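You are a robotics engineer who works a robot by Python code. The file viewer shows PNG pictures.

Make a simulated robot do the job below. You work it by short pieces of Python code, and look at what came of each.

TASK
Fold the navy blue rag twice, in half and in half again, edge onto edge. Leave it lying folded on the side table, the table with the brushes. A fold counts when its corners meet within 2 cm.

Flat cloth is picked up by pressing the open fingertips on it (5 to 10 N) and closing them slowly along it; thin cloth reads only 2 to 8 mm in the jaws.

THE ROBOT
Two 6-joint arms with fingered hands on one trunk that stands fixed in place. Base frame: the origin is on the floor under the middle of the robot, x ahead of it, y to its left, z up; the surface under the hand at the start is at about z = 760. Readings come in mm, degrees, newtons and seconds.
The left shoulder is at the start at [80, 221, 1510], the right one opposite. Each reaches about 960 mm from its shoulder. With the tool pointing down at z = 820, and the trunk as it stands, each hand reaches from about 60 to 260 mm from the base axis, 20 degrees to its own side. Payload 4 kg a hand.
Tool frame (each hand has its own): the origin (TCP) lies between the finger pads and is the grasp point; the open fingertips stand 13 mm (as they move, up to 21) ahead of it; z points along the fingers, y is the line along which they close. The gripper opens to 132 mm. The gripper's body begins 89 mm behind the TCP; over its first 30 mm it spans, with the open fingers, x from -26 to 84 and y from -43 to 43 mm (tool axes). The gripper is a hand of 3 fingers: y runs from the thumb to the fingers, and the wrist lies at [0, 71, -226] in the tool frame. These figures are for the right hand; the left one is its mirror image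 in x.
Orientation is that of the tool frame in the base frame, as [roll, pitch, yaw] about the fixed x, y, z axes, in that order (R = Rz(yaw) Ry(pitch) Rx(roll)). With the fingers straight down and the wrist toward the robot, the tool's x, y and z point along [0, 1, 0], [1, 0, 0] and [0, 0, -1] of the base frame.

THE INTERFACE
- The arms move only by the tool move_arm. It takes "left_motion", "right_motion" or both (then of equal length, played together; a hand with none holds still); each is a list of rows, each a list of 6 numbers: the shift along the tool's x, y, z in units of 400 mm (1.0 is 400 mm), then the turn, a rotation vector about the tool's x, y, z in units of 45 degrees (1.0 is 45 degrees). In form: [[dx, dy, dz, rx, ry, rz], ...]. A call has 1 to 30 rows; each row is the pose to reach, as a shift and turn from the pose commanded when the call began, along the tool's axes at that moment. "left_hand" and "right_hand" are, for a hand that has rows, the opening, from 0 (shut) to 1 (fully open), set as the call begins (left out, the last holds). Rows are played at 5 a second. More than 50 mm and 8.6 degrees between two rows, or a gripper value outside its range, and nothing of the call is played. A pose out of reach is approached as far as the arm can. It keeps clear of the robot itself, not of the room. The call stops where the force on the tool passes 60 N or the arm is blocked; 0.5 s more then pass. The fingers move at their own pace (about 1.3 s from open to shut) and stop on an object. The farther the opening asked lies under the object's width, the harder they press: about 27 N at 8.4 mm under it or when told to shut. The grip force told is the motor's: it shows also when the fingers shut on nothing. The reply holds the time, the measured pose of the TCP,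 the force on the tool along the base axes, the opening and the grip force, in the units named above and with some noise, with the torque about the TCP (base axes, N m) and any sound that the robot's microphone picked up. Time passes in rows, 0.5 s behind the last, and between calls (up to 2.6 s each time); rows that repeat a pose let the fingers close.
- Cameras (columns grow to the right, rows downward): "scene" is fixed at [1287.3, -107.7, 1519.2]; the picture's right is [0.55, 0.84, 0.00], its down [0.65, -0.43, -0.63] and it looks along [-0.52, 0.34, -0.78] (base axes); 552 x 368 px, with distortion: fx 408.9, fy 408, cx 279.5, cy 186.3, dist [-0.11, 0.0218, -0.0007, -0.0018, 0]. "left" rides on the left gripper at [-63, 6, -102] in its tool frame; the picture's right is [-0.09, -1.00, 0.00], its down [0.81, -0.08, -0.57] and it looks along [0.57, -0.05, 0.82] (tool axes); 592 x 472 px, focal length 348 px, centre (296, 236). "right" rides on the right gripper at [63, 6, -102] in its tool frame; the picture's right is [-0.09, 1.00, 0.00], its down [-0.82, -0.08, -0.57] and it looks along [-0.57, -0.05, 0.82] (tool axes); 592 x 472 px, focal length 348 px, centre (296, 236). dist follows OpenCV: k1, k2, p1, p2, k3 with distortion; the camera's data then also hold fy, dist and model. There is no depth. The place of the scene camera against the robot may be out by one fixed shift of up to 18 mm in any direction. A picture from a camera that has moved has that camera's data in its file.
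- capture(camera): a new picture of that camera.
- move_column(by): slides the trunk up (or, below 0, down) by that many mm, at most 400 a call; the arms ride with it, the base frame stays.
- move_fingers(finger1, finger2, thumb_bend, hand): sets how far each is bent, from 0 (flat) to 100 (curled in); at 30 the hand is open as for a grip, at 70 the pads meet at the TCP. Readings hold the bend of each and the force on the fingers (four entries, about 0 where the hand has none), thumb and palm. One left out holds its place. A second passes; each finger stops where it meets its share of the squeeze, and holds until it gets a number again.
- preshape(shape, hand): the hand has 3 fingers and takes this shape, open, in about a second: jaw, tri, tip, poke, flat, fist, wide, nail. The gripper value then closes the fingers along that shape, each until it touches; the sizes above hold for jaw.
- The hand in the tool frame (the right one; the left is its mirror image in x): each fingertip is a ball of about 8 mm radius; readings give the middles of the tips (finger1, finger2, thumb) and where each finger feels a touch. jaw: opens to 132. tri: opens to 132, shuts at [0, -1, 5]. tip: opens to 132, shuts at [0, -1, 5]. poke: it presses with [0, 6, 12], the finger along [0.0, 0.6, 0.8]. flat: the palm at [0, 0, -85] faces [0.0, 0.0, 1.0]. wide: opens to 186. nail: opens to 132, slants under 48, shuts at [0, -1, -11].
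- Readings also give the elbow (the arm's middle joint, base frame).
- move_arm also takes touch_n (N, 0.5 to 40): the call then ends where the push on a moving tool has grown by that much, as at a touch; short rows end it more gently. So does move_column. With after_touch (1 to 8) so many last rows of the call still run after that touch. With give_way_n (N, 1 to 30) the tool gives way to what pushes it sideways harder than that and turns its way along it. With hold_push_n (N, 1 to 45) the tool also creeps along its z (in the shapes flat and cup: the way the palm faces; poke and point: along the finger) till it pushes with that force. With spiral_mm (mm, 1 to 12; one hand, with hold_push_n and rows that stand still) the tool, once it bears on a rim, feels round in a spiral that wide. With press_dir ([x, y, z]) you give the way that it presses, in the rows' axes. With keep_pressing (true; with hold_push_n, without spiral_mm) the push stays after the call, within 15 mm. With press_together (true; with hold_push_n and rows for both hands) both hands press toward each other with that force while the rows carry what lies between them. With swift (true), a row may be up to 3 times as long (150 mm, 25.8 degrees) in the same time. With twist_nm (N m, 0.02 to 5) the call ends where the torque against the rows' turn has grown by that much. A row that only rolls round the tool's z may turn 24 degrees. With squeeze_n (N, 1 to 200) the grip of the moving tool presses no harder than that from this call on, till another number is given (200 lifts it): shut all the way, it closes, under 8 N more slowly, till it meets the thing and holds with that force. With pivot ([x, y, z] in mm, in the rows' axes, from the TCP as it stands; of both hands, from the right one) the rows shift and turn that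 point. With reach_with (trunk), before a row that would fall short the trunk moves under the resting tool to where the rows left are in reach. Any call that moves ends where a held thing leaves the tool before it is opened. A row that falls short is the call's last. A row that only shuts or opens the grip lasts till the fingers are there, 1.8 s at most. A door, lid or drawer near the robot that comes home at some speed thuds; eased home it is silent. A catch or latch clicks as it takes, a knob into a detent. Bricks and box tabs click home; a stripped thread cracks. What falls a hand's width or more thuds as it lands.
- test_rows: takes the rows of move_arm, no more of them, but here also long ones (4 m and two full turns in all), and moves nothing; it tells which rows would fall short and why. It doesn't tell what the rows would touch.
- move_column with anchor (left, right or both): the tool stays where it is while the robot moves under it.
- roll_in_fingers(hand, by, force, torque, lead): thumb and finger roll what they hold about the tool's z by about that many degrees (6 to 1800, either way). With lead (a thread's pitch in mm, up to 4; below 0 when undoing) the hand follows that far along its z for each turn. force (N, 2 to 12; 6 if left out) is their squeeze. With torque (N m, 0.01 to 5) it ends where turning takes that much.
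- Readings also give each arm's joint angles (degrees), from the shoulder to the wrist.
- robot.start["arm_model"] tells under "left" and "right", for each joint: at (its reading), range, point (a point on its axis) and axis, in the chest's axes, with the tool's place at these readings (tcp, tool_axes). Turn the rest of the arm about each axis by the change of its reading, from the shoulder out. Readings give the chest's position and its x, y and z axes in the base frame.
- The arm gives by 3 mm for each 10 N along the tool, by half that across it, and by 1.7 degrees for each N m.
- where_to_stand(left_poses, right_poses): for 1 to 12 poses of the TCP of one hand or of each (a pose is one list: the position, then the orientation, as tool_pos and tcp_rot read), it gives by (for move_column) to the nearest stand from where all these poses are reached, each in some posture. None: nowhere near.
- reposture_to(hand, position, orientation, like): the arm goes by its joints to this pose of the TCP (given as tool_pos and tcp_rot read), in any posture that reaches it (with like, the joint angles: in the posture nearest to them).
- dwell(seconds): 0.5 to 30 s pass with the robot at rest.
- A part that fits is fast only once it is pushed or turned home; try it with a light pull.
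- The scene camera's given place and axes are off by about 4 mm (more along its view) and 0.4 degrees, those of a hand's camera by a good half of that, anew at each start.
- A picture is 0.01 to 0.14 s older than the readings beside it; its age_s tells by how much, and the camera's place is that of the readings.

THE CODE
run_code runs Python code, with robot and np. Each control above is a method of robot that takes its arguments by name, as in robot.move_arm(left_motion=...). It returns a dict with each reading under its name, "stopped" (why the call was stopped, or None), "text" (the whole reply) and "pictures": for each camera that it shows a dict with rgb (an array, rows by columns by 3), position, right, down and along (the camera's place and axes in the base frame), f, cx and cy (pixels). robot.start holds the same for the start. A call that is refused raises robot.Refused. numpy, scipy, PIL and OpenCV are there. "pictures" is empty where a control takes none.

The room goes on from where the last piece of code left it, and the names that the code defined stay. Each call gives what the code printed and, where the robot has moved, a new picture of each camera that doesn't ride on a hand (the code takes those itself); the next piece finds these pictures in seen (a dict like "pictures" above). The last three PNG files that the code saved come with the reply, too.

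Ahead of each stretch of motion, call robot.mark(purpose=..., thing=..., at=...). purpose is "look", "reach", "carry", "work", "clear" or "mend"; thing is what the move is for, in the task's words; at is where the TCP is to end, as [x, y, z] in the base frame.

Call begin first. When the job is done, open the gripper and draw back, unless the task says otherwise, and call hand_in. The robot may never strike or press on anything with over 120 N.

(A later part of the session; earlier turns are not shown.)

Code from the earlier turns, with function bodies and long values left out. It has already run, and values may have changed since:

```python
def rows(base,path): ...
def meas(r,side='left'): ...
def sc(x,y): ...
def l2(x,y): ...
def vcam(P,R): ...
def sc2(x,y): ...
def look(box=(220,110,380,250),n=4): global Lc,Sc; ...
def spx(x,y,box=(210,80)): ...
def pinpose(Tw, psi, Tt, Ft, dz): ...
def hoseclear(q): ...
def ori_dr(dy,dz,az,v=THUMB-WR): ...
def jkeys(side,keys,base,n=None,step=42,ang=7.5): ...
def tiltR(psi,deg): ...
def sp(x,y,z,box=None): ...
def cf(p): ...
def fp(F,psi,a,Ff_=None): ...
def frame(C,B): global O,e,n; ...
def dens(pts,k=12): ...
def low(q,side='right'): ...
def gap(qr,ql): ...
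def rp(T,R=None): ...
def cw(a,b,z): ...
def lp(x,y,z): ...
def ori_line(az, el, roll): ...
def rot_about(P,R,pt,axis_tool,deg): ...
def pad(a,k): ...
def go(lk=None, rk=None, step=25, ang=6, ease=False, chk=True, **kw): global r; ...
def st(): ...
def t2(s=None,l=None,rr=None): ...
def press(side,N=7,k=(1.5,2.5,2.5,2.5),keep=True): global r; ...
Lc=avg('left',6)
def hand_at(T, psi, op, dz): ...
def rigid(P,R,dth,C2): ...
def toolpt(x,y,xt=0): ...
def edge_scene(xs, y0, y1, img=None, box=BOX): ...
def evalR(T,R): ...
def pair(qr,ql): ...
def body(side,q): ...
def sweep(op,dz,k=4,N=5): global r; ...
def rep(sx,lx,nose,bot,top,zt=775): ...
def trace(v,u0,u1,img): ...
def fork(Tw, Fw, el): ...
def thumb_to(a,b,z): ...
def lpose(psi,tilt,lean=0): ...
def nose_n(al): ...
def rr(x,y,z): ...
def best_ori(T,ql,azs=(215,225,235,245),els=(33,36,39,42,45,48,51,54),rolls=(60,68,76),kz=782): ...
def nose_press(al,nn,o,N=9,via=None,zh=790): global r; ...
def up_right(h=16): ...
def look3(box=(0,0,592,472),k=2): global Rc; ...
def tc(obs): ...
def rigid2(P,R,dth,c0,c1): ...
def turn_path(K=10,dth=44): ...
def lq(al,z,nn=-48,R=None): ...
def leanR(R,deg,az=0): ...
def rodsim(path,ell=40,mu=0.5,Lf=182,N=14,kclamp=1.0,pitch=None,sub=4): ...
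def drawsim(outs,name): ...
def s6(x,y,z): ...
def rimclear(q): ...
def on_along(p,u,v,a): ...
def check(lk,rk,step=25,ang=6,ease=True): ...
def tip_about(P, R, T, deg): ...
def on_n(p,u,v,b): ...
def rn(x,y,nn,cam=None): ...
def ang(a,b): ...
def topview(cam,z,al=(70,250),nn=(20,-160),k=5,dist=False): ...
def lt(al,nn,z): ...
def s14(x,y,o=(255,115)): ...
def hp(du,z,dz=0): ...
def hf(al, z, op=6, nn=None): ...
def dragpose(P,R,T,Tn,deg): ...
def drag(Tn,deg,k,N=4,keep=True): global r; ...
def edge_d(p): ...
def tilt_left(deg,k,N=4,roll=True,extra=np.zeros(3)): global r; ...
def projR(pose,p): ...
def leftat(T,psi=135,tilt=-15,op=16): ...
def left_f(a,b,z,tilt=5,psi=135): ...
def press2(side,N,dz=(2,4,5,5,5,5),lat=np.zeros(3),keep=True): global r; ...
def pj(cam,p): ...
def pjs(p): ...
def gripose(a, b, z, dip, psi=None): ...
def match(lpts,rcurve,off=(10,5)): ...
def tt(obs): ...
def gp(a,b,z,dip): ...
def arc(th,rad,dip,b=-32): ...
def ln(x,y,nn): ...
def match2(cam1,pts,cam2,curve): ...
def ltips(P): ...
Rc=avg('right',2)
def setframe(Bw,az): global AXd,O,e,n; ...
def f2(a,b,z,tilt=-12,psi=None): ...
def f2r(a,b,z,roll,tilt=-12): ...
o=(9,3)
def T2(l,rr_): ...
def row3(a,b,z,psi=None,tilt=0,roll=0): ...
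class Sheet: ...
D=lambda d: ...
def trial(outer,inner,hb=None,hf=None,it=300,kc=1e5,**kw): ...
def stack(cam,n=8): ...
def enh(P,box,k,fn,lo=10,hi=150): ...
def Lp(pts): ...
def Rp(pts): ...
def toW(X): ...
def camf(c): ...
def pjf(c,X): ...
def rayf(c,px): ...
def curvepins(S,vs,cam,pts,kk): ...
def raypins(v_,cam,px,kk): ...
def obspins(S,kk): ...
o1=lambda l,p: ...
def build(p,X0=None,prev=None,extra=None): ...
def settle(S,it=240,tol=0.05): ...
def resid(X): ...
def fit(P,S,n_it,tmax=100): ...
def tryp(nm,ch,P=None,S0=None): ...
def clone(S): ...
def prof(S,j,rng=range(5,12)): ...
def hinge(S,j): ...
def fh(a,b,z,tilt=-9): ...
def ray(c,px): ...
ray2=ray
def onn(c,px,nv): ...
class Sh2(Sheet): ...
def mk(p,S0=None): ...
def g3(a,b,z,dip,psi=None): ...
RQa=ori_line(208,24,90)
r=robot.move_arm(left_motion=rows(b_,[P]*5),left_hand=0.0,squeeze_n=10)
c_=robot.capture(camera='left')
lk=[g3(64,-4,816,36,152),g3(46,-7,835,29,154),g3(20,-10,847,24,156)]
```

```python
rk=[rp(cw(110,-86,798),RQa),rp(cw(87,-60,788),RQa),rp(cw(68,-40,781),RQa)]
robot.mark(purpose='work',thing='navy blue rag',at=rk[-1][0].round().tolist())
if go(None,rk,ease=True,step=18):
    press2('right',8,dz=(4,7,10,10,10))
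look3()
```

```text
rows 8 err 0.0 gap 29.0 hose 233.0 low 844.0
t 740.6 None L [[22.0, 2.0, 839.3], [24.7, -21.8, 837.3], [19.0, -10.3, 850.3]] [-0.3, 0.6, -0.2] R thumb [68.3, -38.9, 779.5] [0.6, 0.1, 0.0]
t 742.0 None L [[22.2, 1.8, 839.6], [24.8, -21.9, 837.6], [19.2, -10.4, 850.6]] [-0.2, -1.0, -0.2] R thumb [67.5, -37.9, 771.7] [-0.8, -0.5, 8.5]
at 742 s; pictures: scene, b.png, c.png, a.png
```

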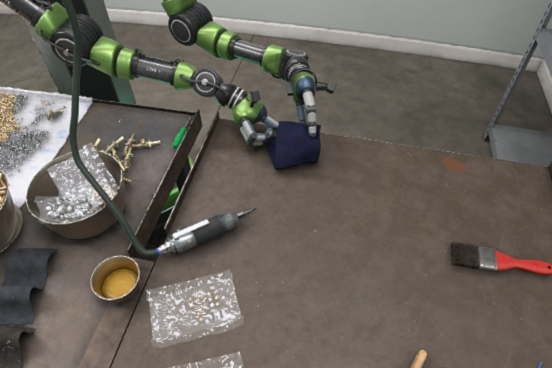

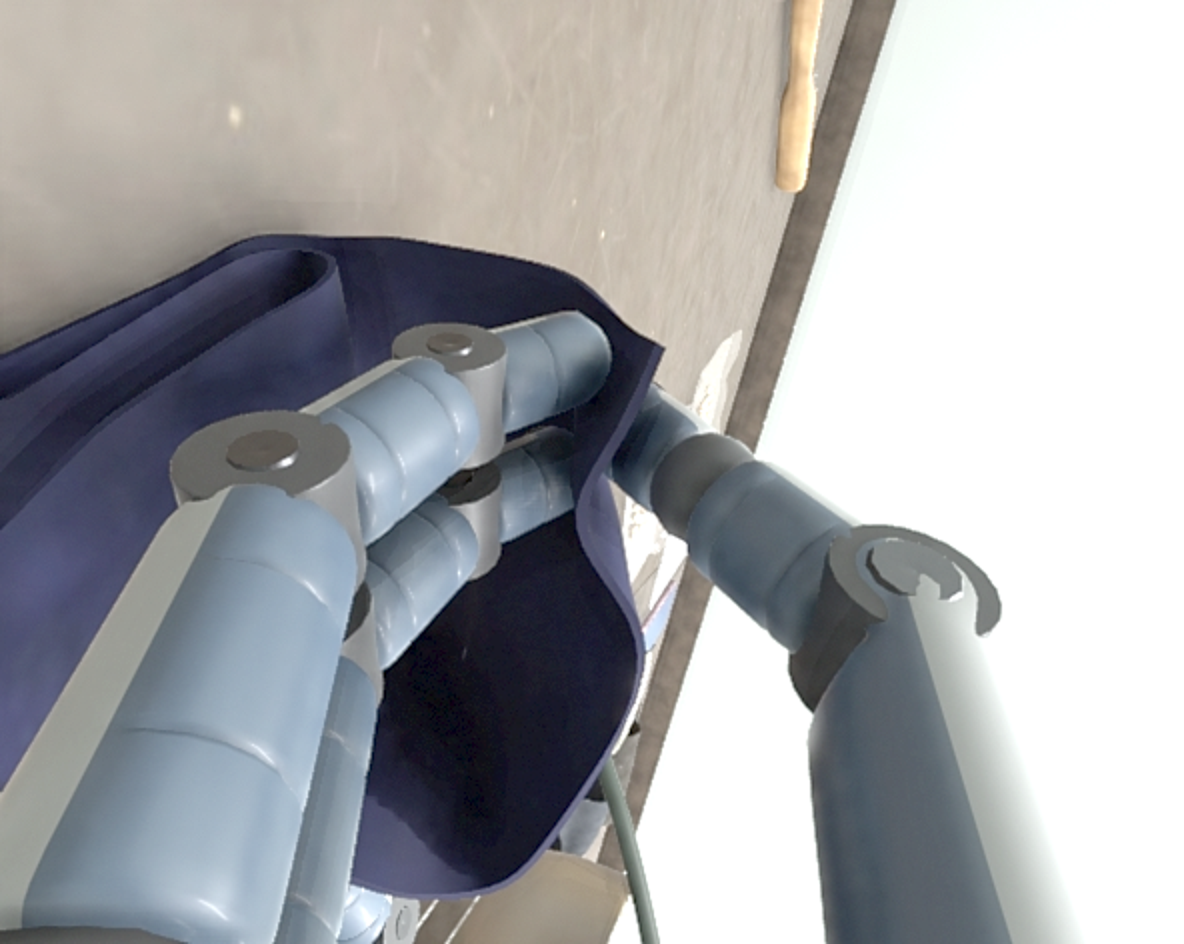

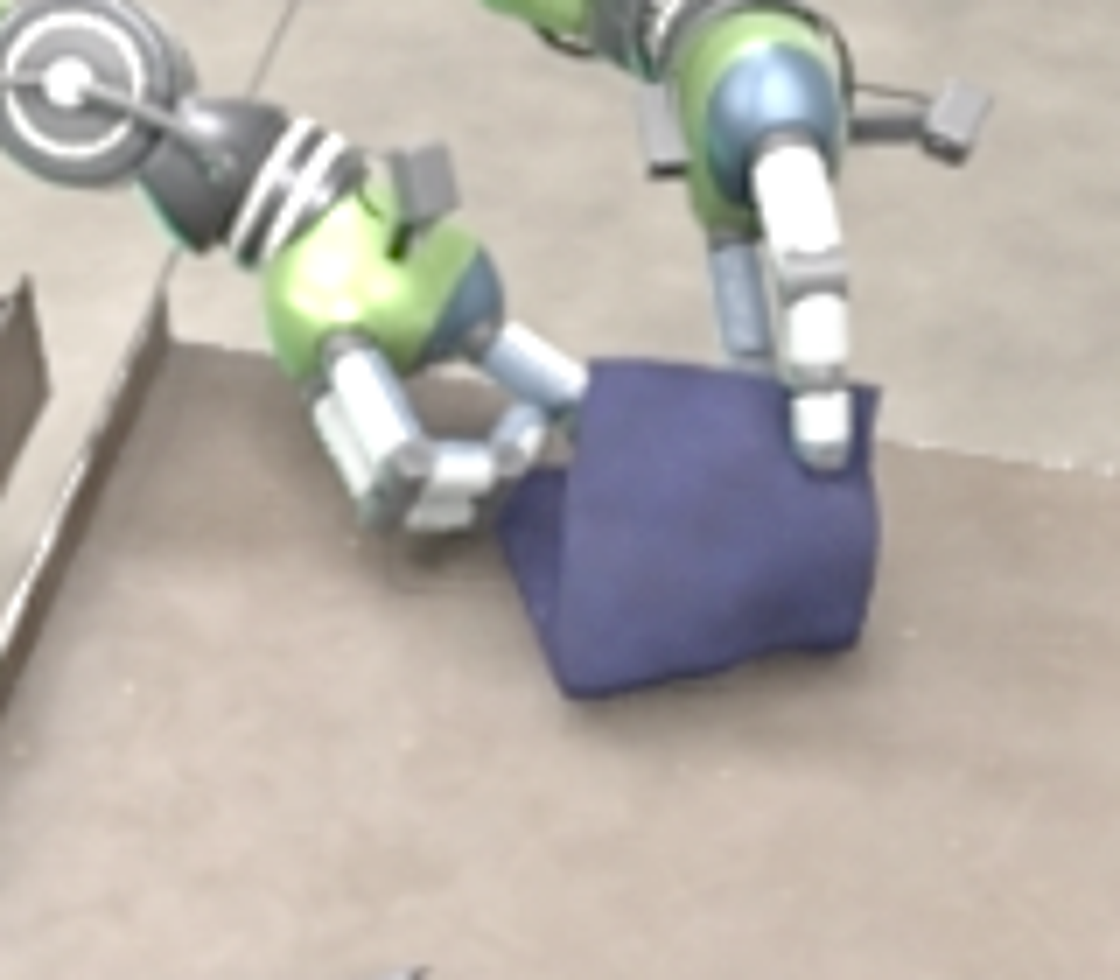

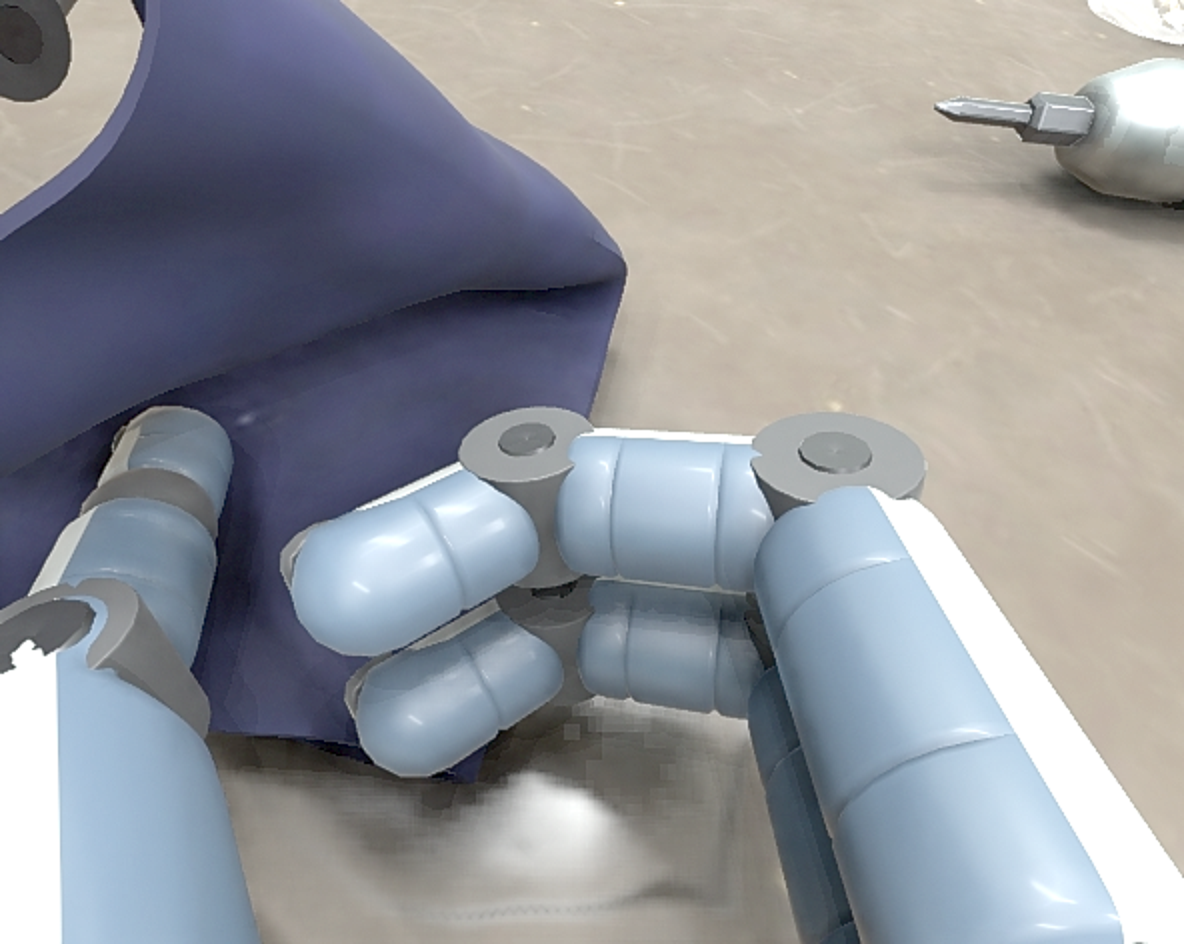

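```python
lk=[g3(0,-13,856,17,160),g3(-24,-16,860,10,163)]
robot.mark(purpose='mend',thing='navy blue rag',at=lk[-1][0].round().tolist())
go(lk,None,ease=True,step=14); print(r['left_grip_width'],r['left_finger forces'],r['left_fingertips'])
look3()
```

```text
rows 6 err 0.0 gap 28.0 hose 236.0 low 891.0
t 743.7 None L [[-24.0, -3.6, 855.7], [-24.9, -27.5, 853.8], [-25.9, -15.4, 867.4]] [-0.5, -0.4, -0.5] R thumb [66.7, -37.6, 772.3] [0.2, -1.3, 8.4]
0.0 [0.1, 0.1, 0.0, 0.1, 0.0, 0.0] [[-11.6, 4.9, 5.7], [12.3, 6.6, 6.8], [0.2, -7.0, 5.4]]
at 744 s; pictures: scene, b.png, c.png, a.png
```

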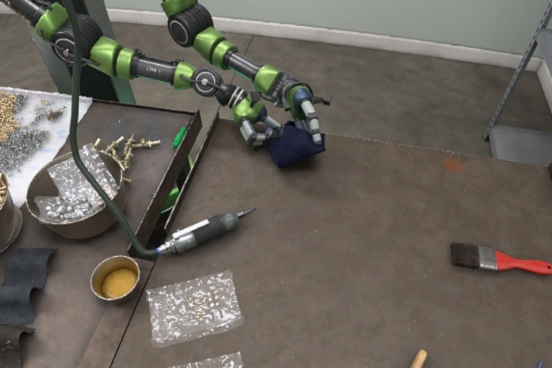

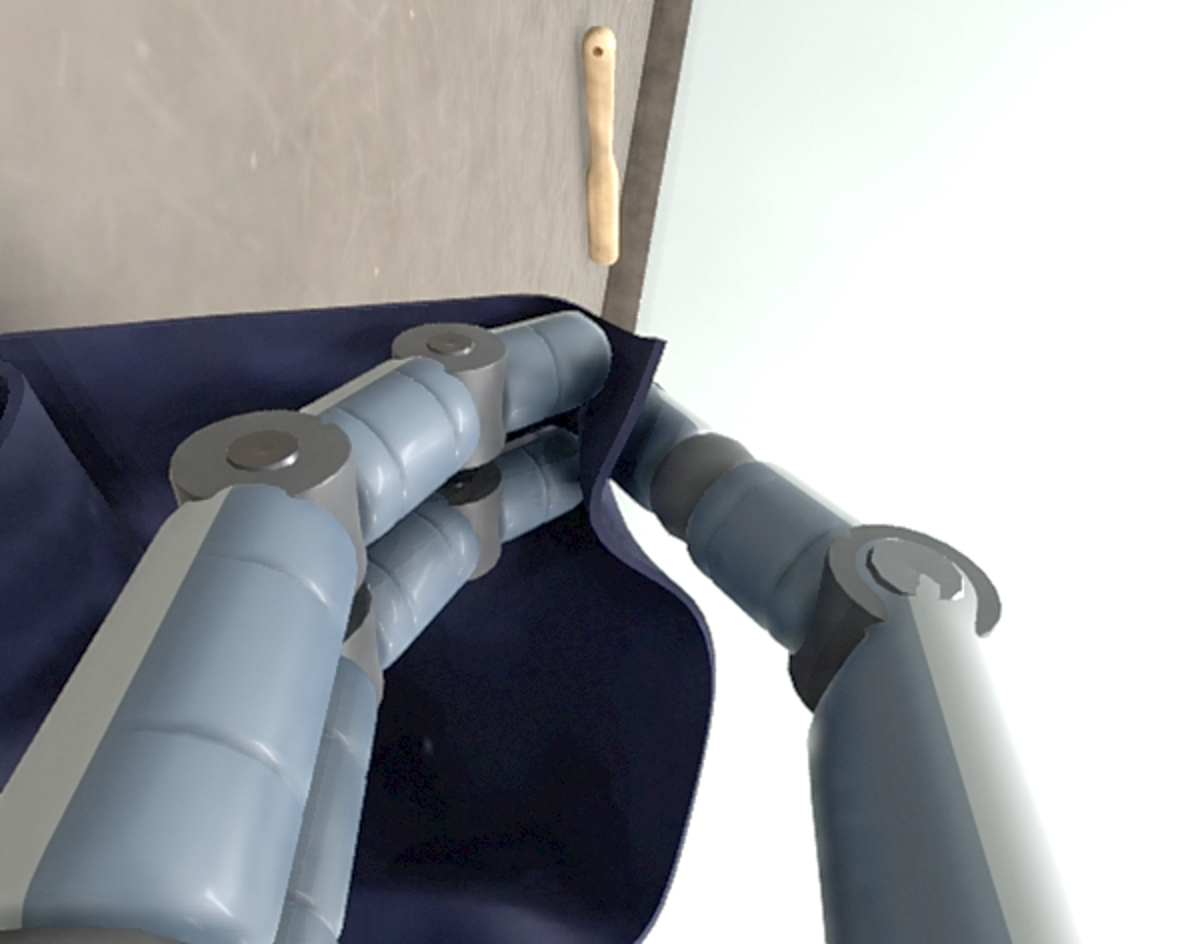

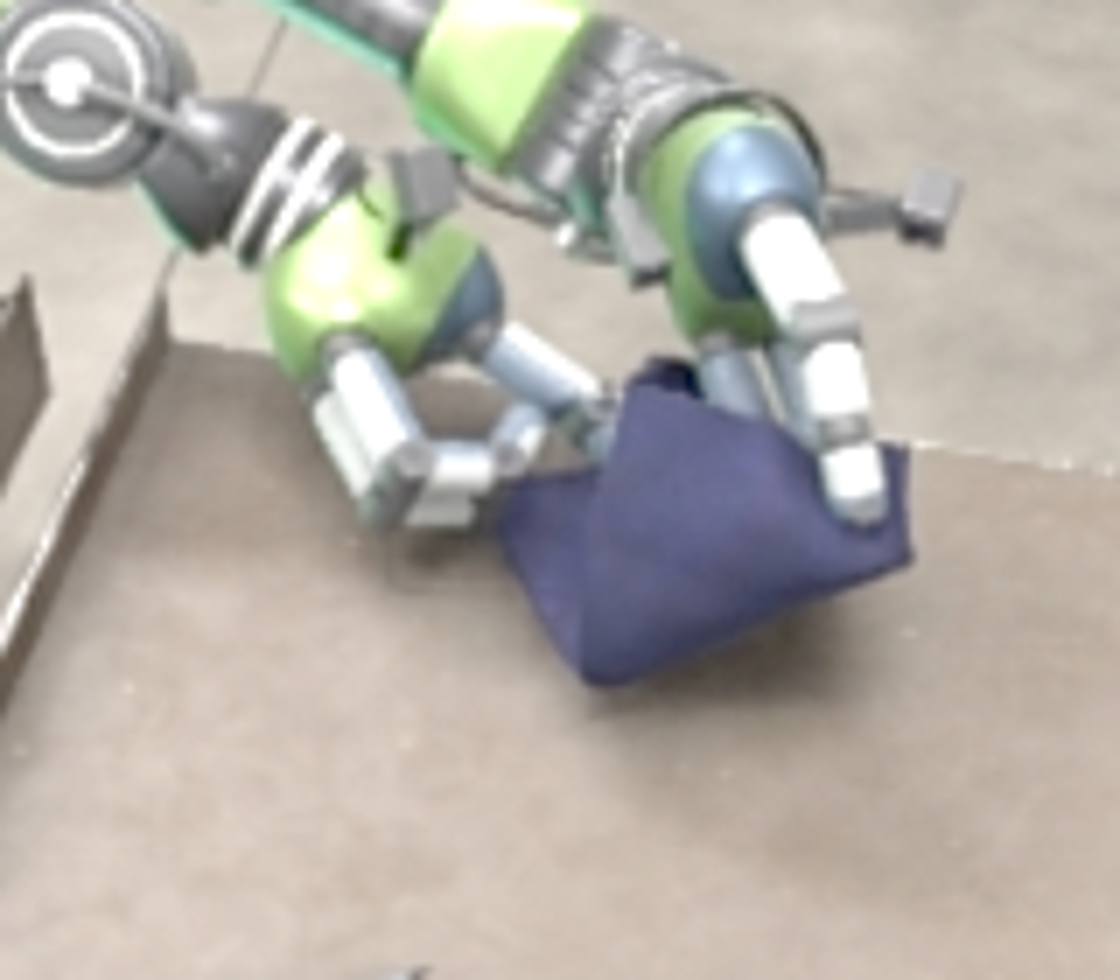

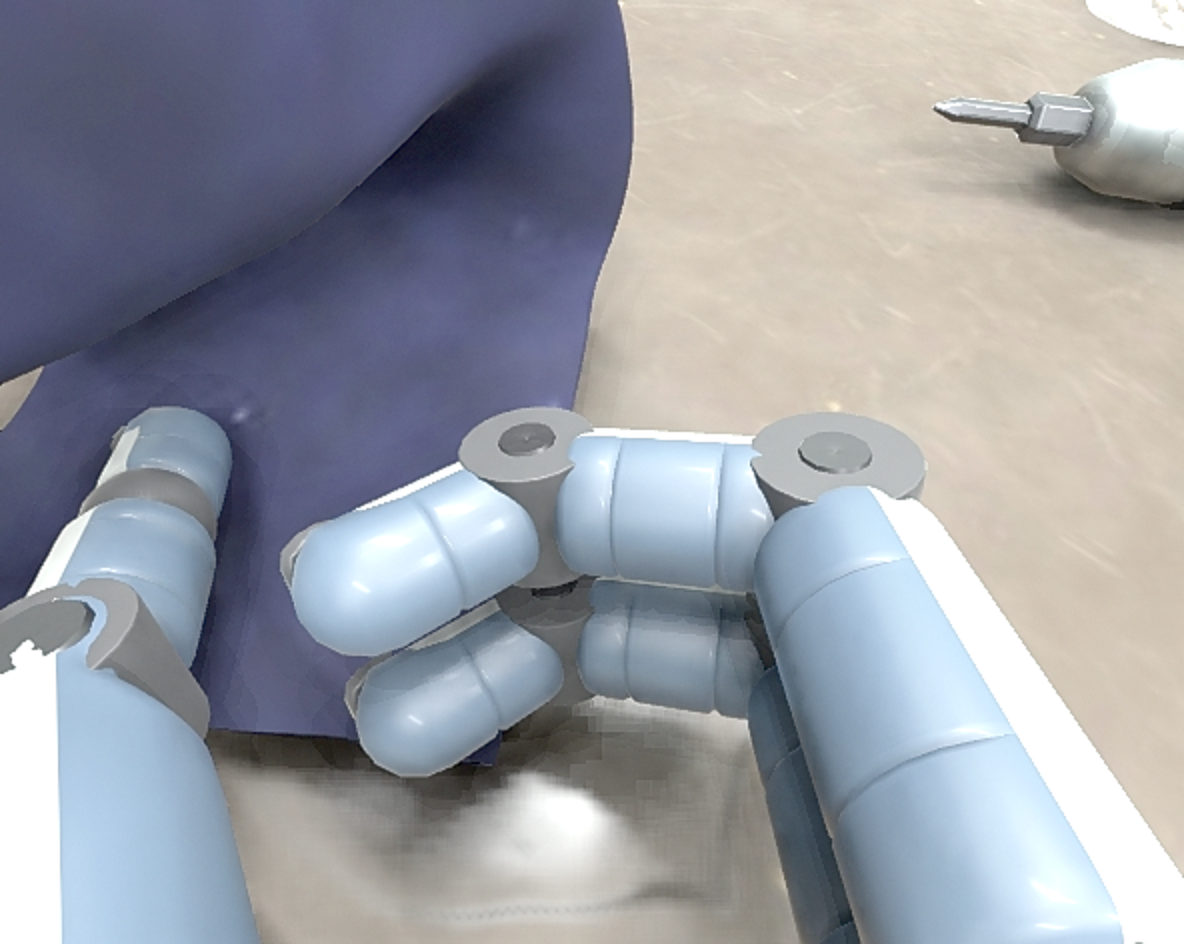

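```python
go([g3(-31.5,-15.5,867,10,163)],None,step=2.5,touch_n=2.0); print(r['left_grip_width'],r['left_finger forces'],r['left_fingertips'])
look3()
```

```text
rows 4 err 0.0 gap 25.0 hose 236.0 low 892.0
t 745.0 None L [[-31.1, -5.3, 861.4], [-31.9, -29.2, 859.5], [-32.9, -17.1, 873.2]] [-0.6, 0.6, -0.9] R thumb [66.5, -37.6, 772.5] [-0.2, -1.2, 7.4]
0.0 [0.0, 0.0, 0.1, 0.0, 0.0, 0.1] [[-11.6, 4.9, 5.7], [12.3, 6.6, 6.8], [0.2, -7.0, 5.4]]
at 745 s; pictures: scene, b.png, c.png, a.png
```

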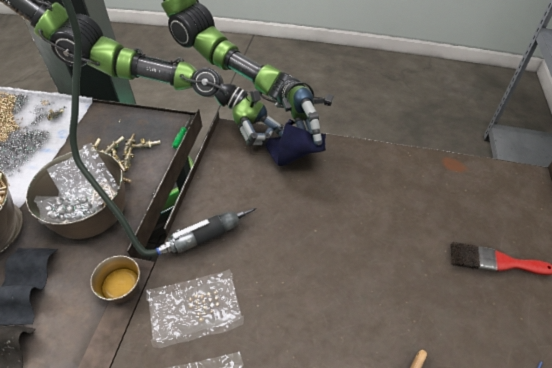

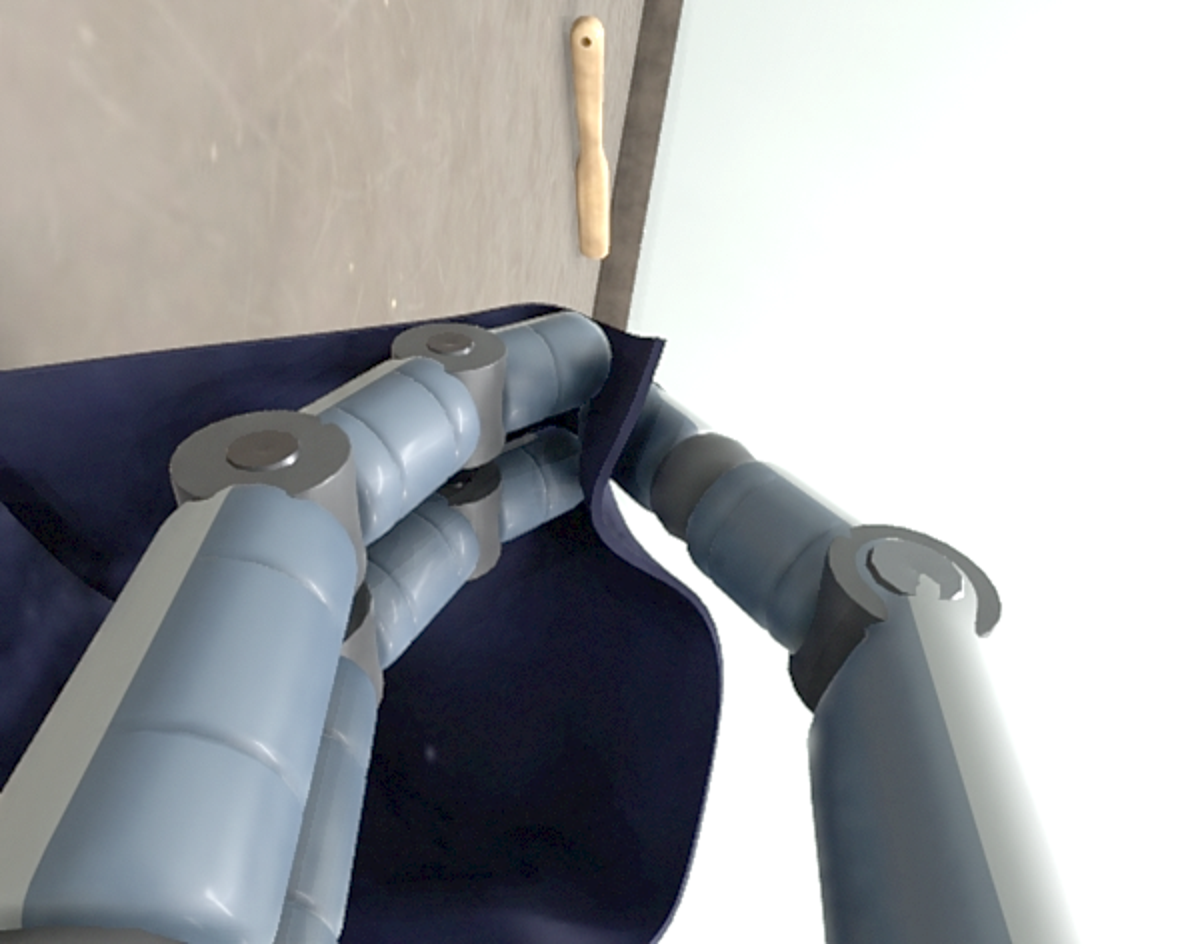

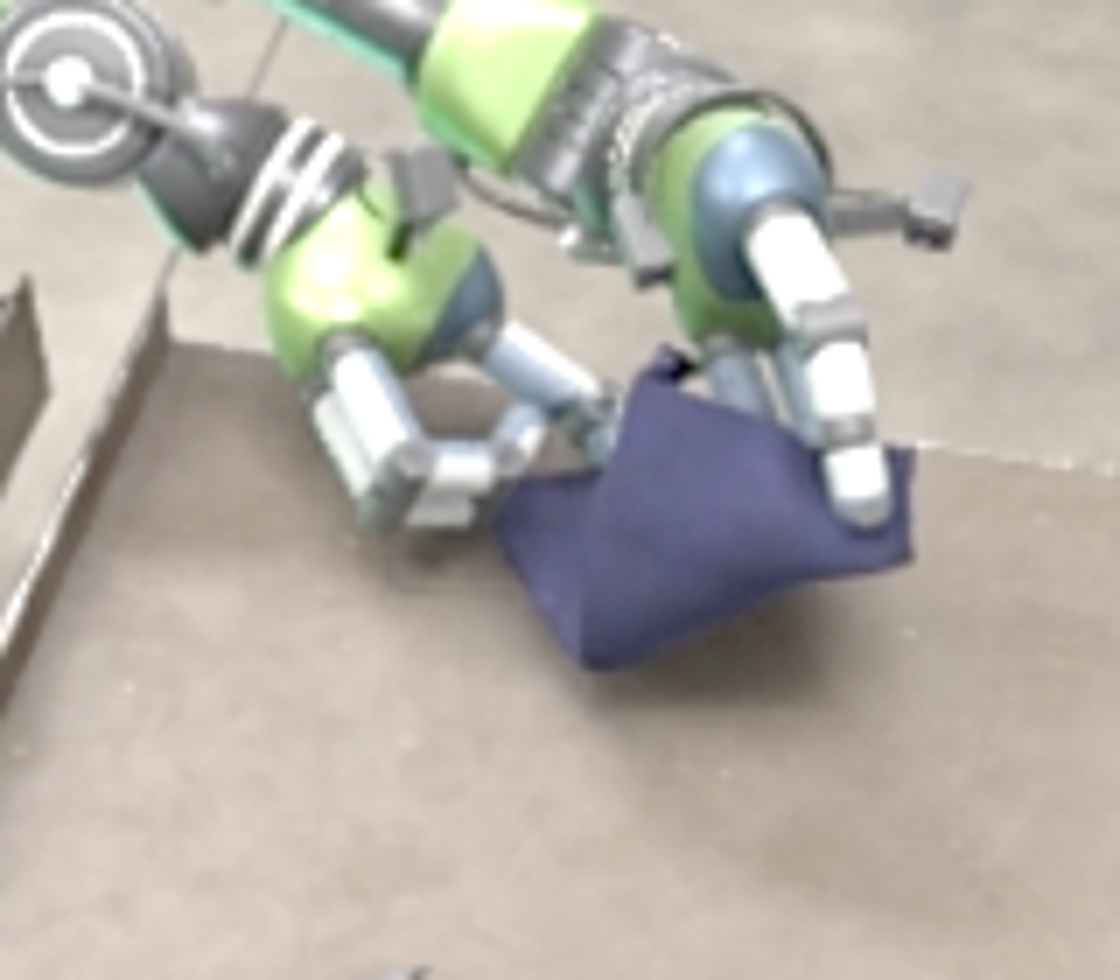

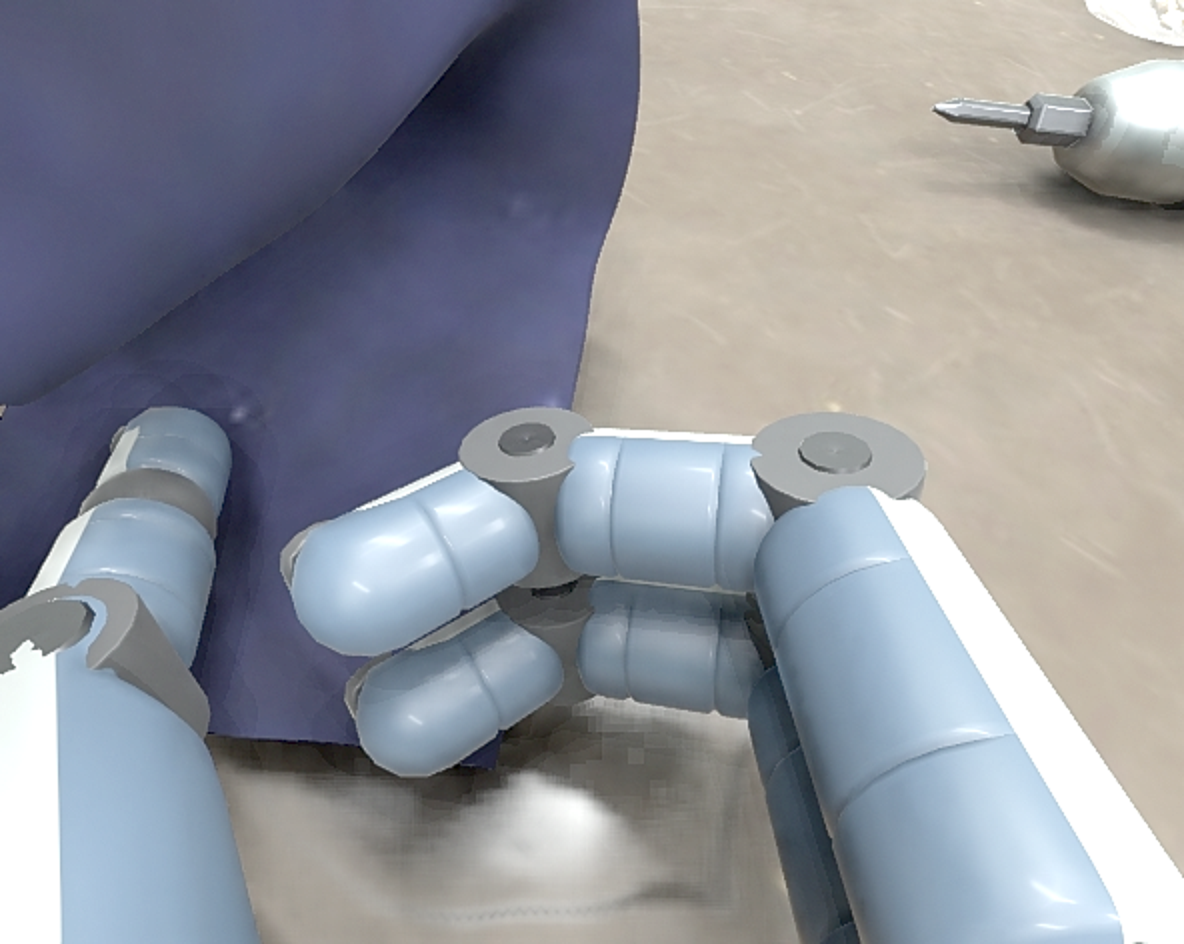

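```python
go([g3(-38,-14.5,873.5,10,163)],None,step=2,touch_n=2.0); print(r['left_grip_width'],r['left_finger forces'],r['left_fingertips'])
look3()
```

```text
rows 5 err 0.0 gap 23.0 hose 236.0 low 892.0
t 746.8 stopped in row 5 (left hand): the force on the tool changed by as much as was asked; the commanded pose now lies on the row's line, as far along as the tool got L [[-34.1, -3.7, 865.7], [-34.7, -27.6, 864.0], [-35.8, -15.5, 877.5]] [-1.8, 0.0, -0.8] R thumb [64.9, -37.3, 772.4] [1.8, -0.2, 7.0]
0.0 [0.0, 0.1, 0.0, 0.0, 0.0, 0.0] [[-11.6, 4.9, 5.7], [12.3, 6.6, 6.8], [0.2, -7.0, 5.4]]
at 747 s; pictures: scene, b.png, c.png, a.png
```

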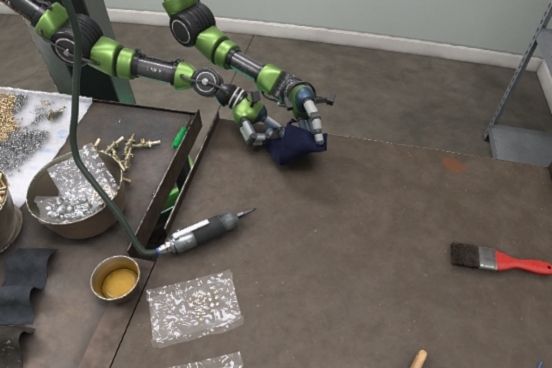

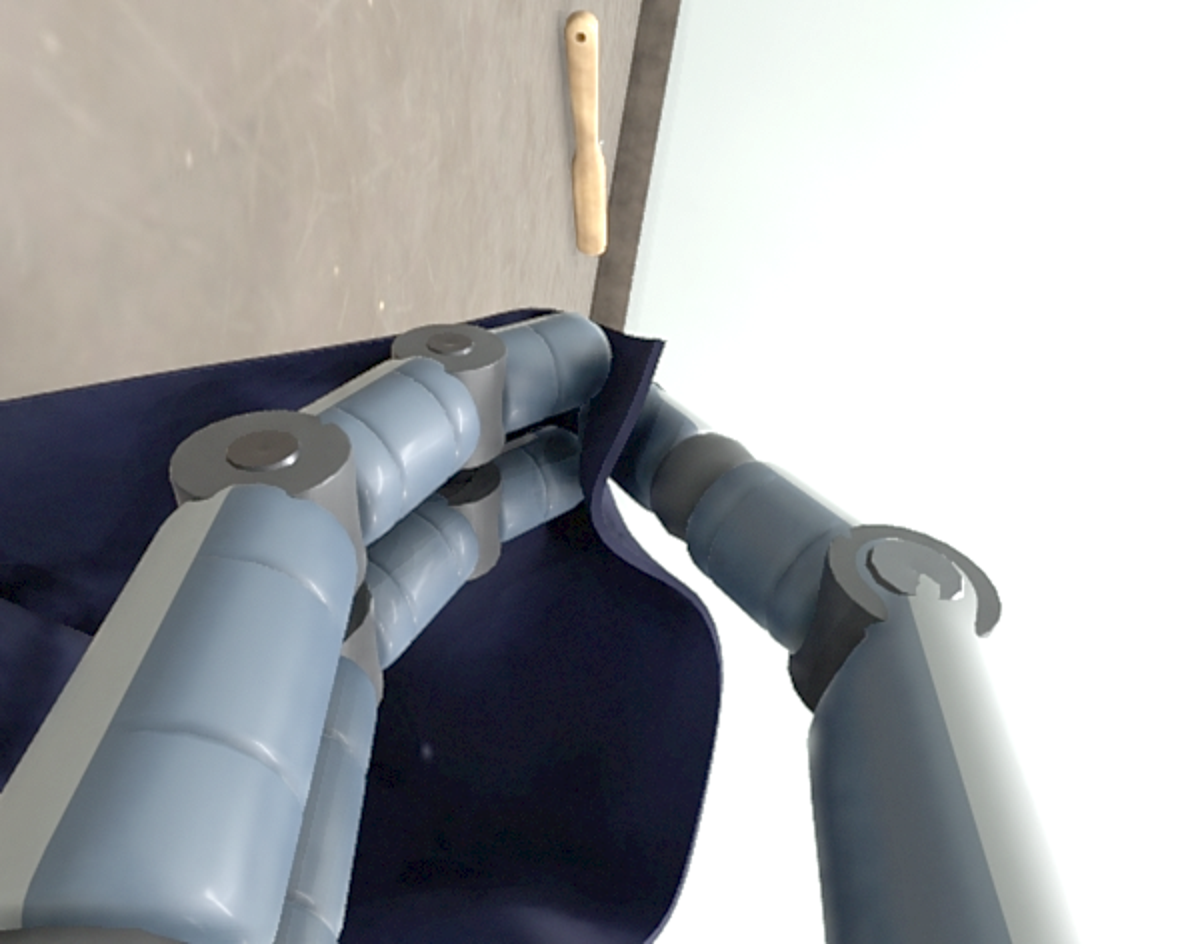

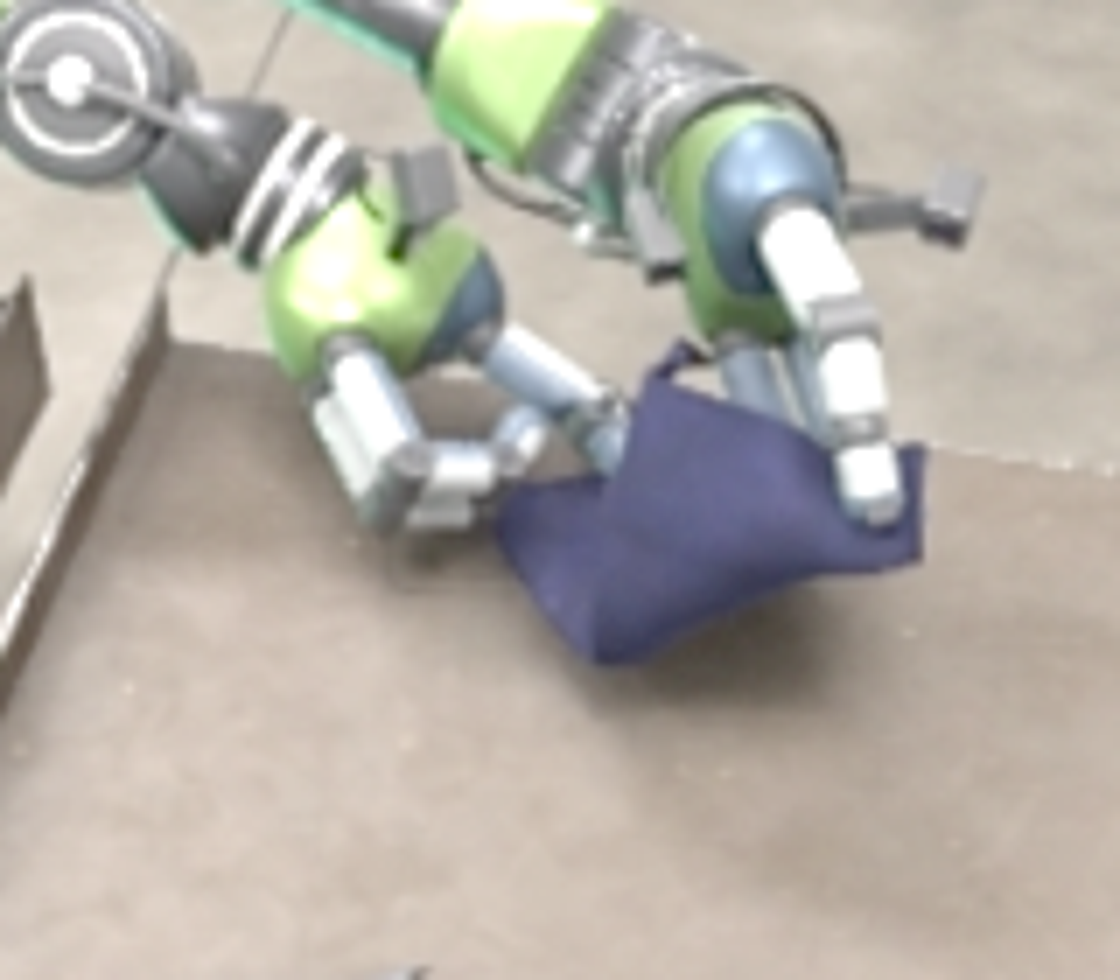

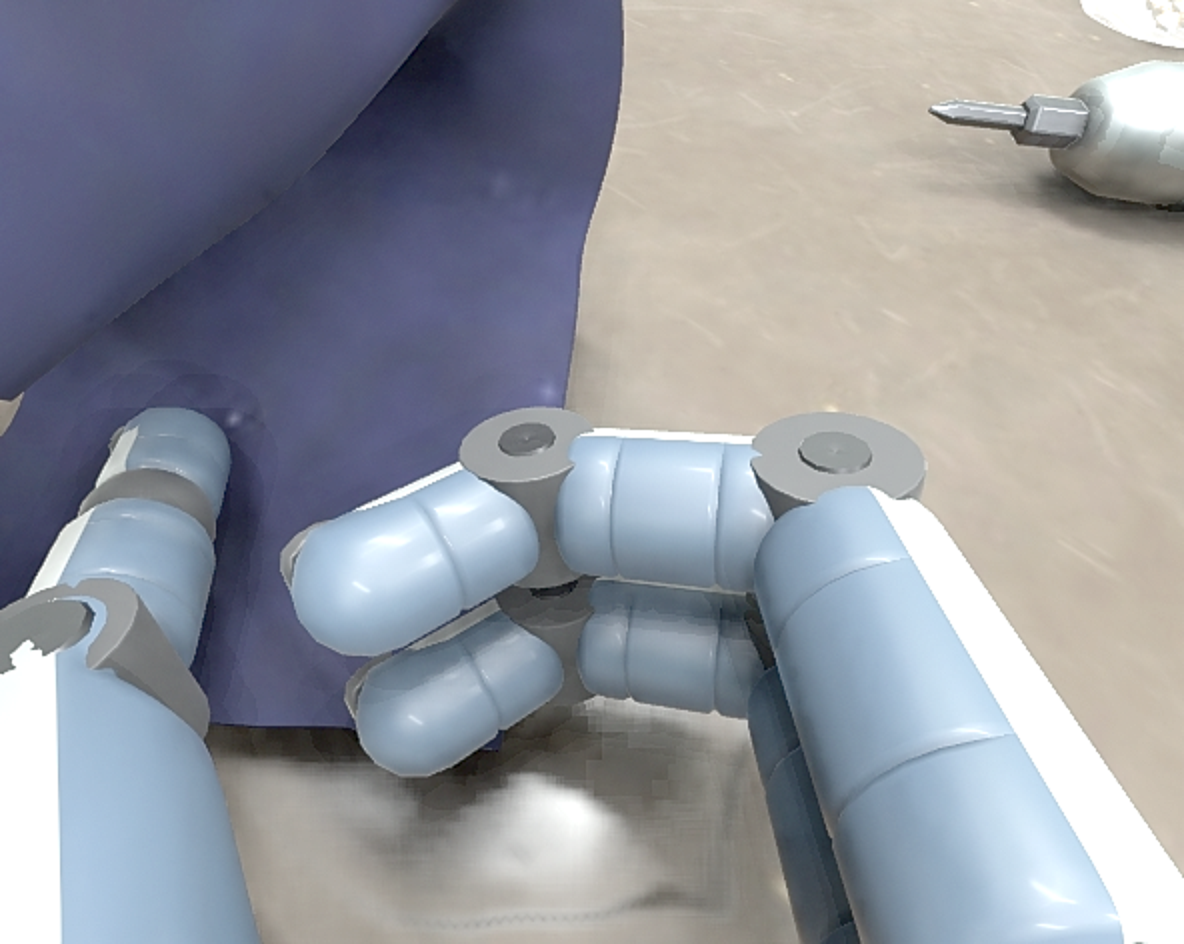

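```python
P_,R_=meas(r,'left')
p_,d_=ray2(Lc,(664,341)); pt=R_.T@(p_-P_); dt=R_.T@d_
print([ (pt+dt*(x-pt[0])/dt[0]).round(1).tolist() for x in (-17,-20,-23)])
lk=[g3(-18,-15,856,14,163),g3(14,-15,848,20,163),g3(48,-16,834,26,163),g3(72,-17,814,32,163)]
robot.mark(purpose='work',thing='navy blue rag',at=g3(88,-18,786,42,163)[0].round().tolist())
go(lk,None,ease=True,step=16); print(r['left_fingertips'])
look3()
```

```text
[[-17.0, -8.8, 5.0], [-20.0, -7.8, -1.9], [-23.0, -6.8, -8.7]]
rows 11 err 0.0 gap 12.0 hose 235.0 low 892.0
t 749.4 None L [[74.2, -5.2, 808.6], [74.0, -29.1, 806.6], [68.1, -16.9, 818.9]] [0.2, 0.2, 0.2] R thumb [65.2, -37.4, 772.0] [0.7, -1.4, 7.8]
[[-11.6, 4.9, 5.7], [12.3, 6.6, 6.8], [0.2, -7.0, 5.4]]
at 749 s; pictures: scene, b.png, c.png, a.png
```

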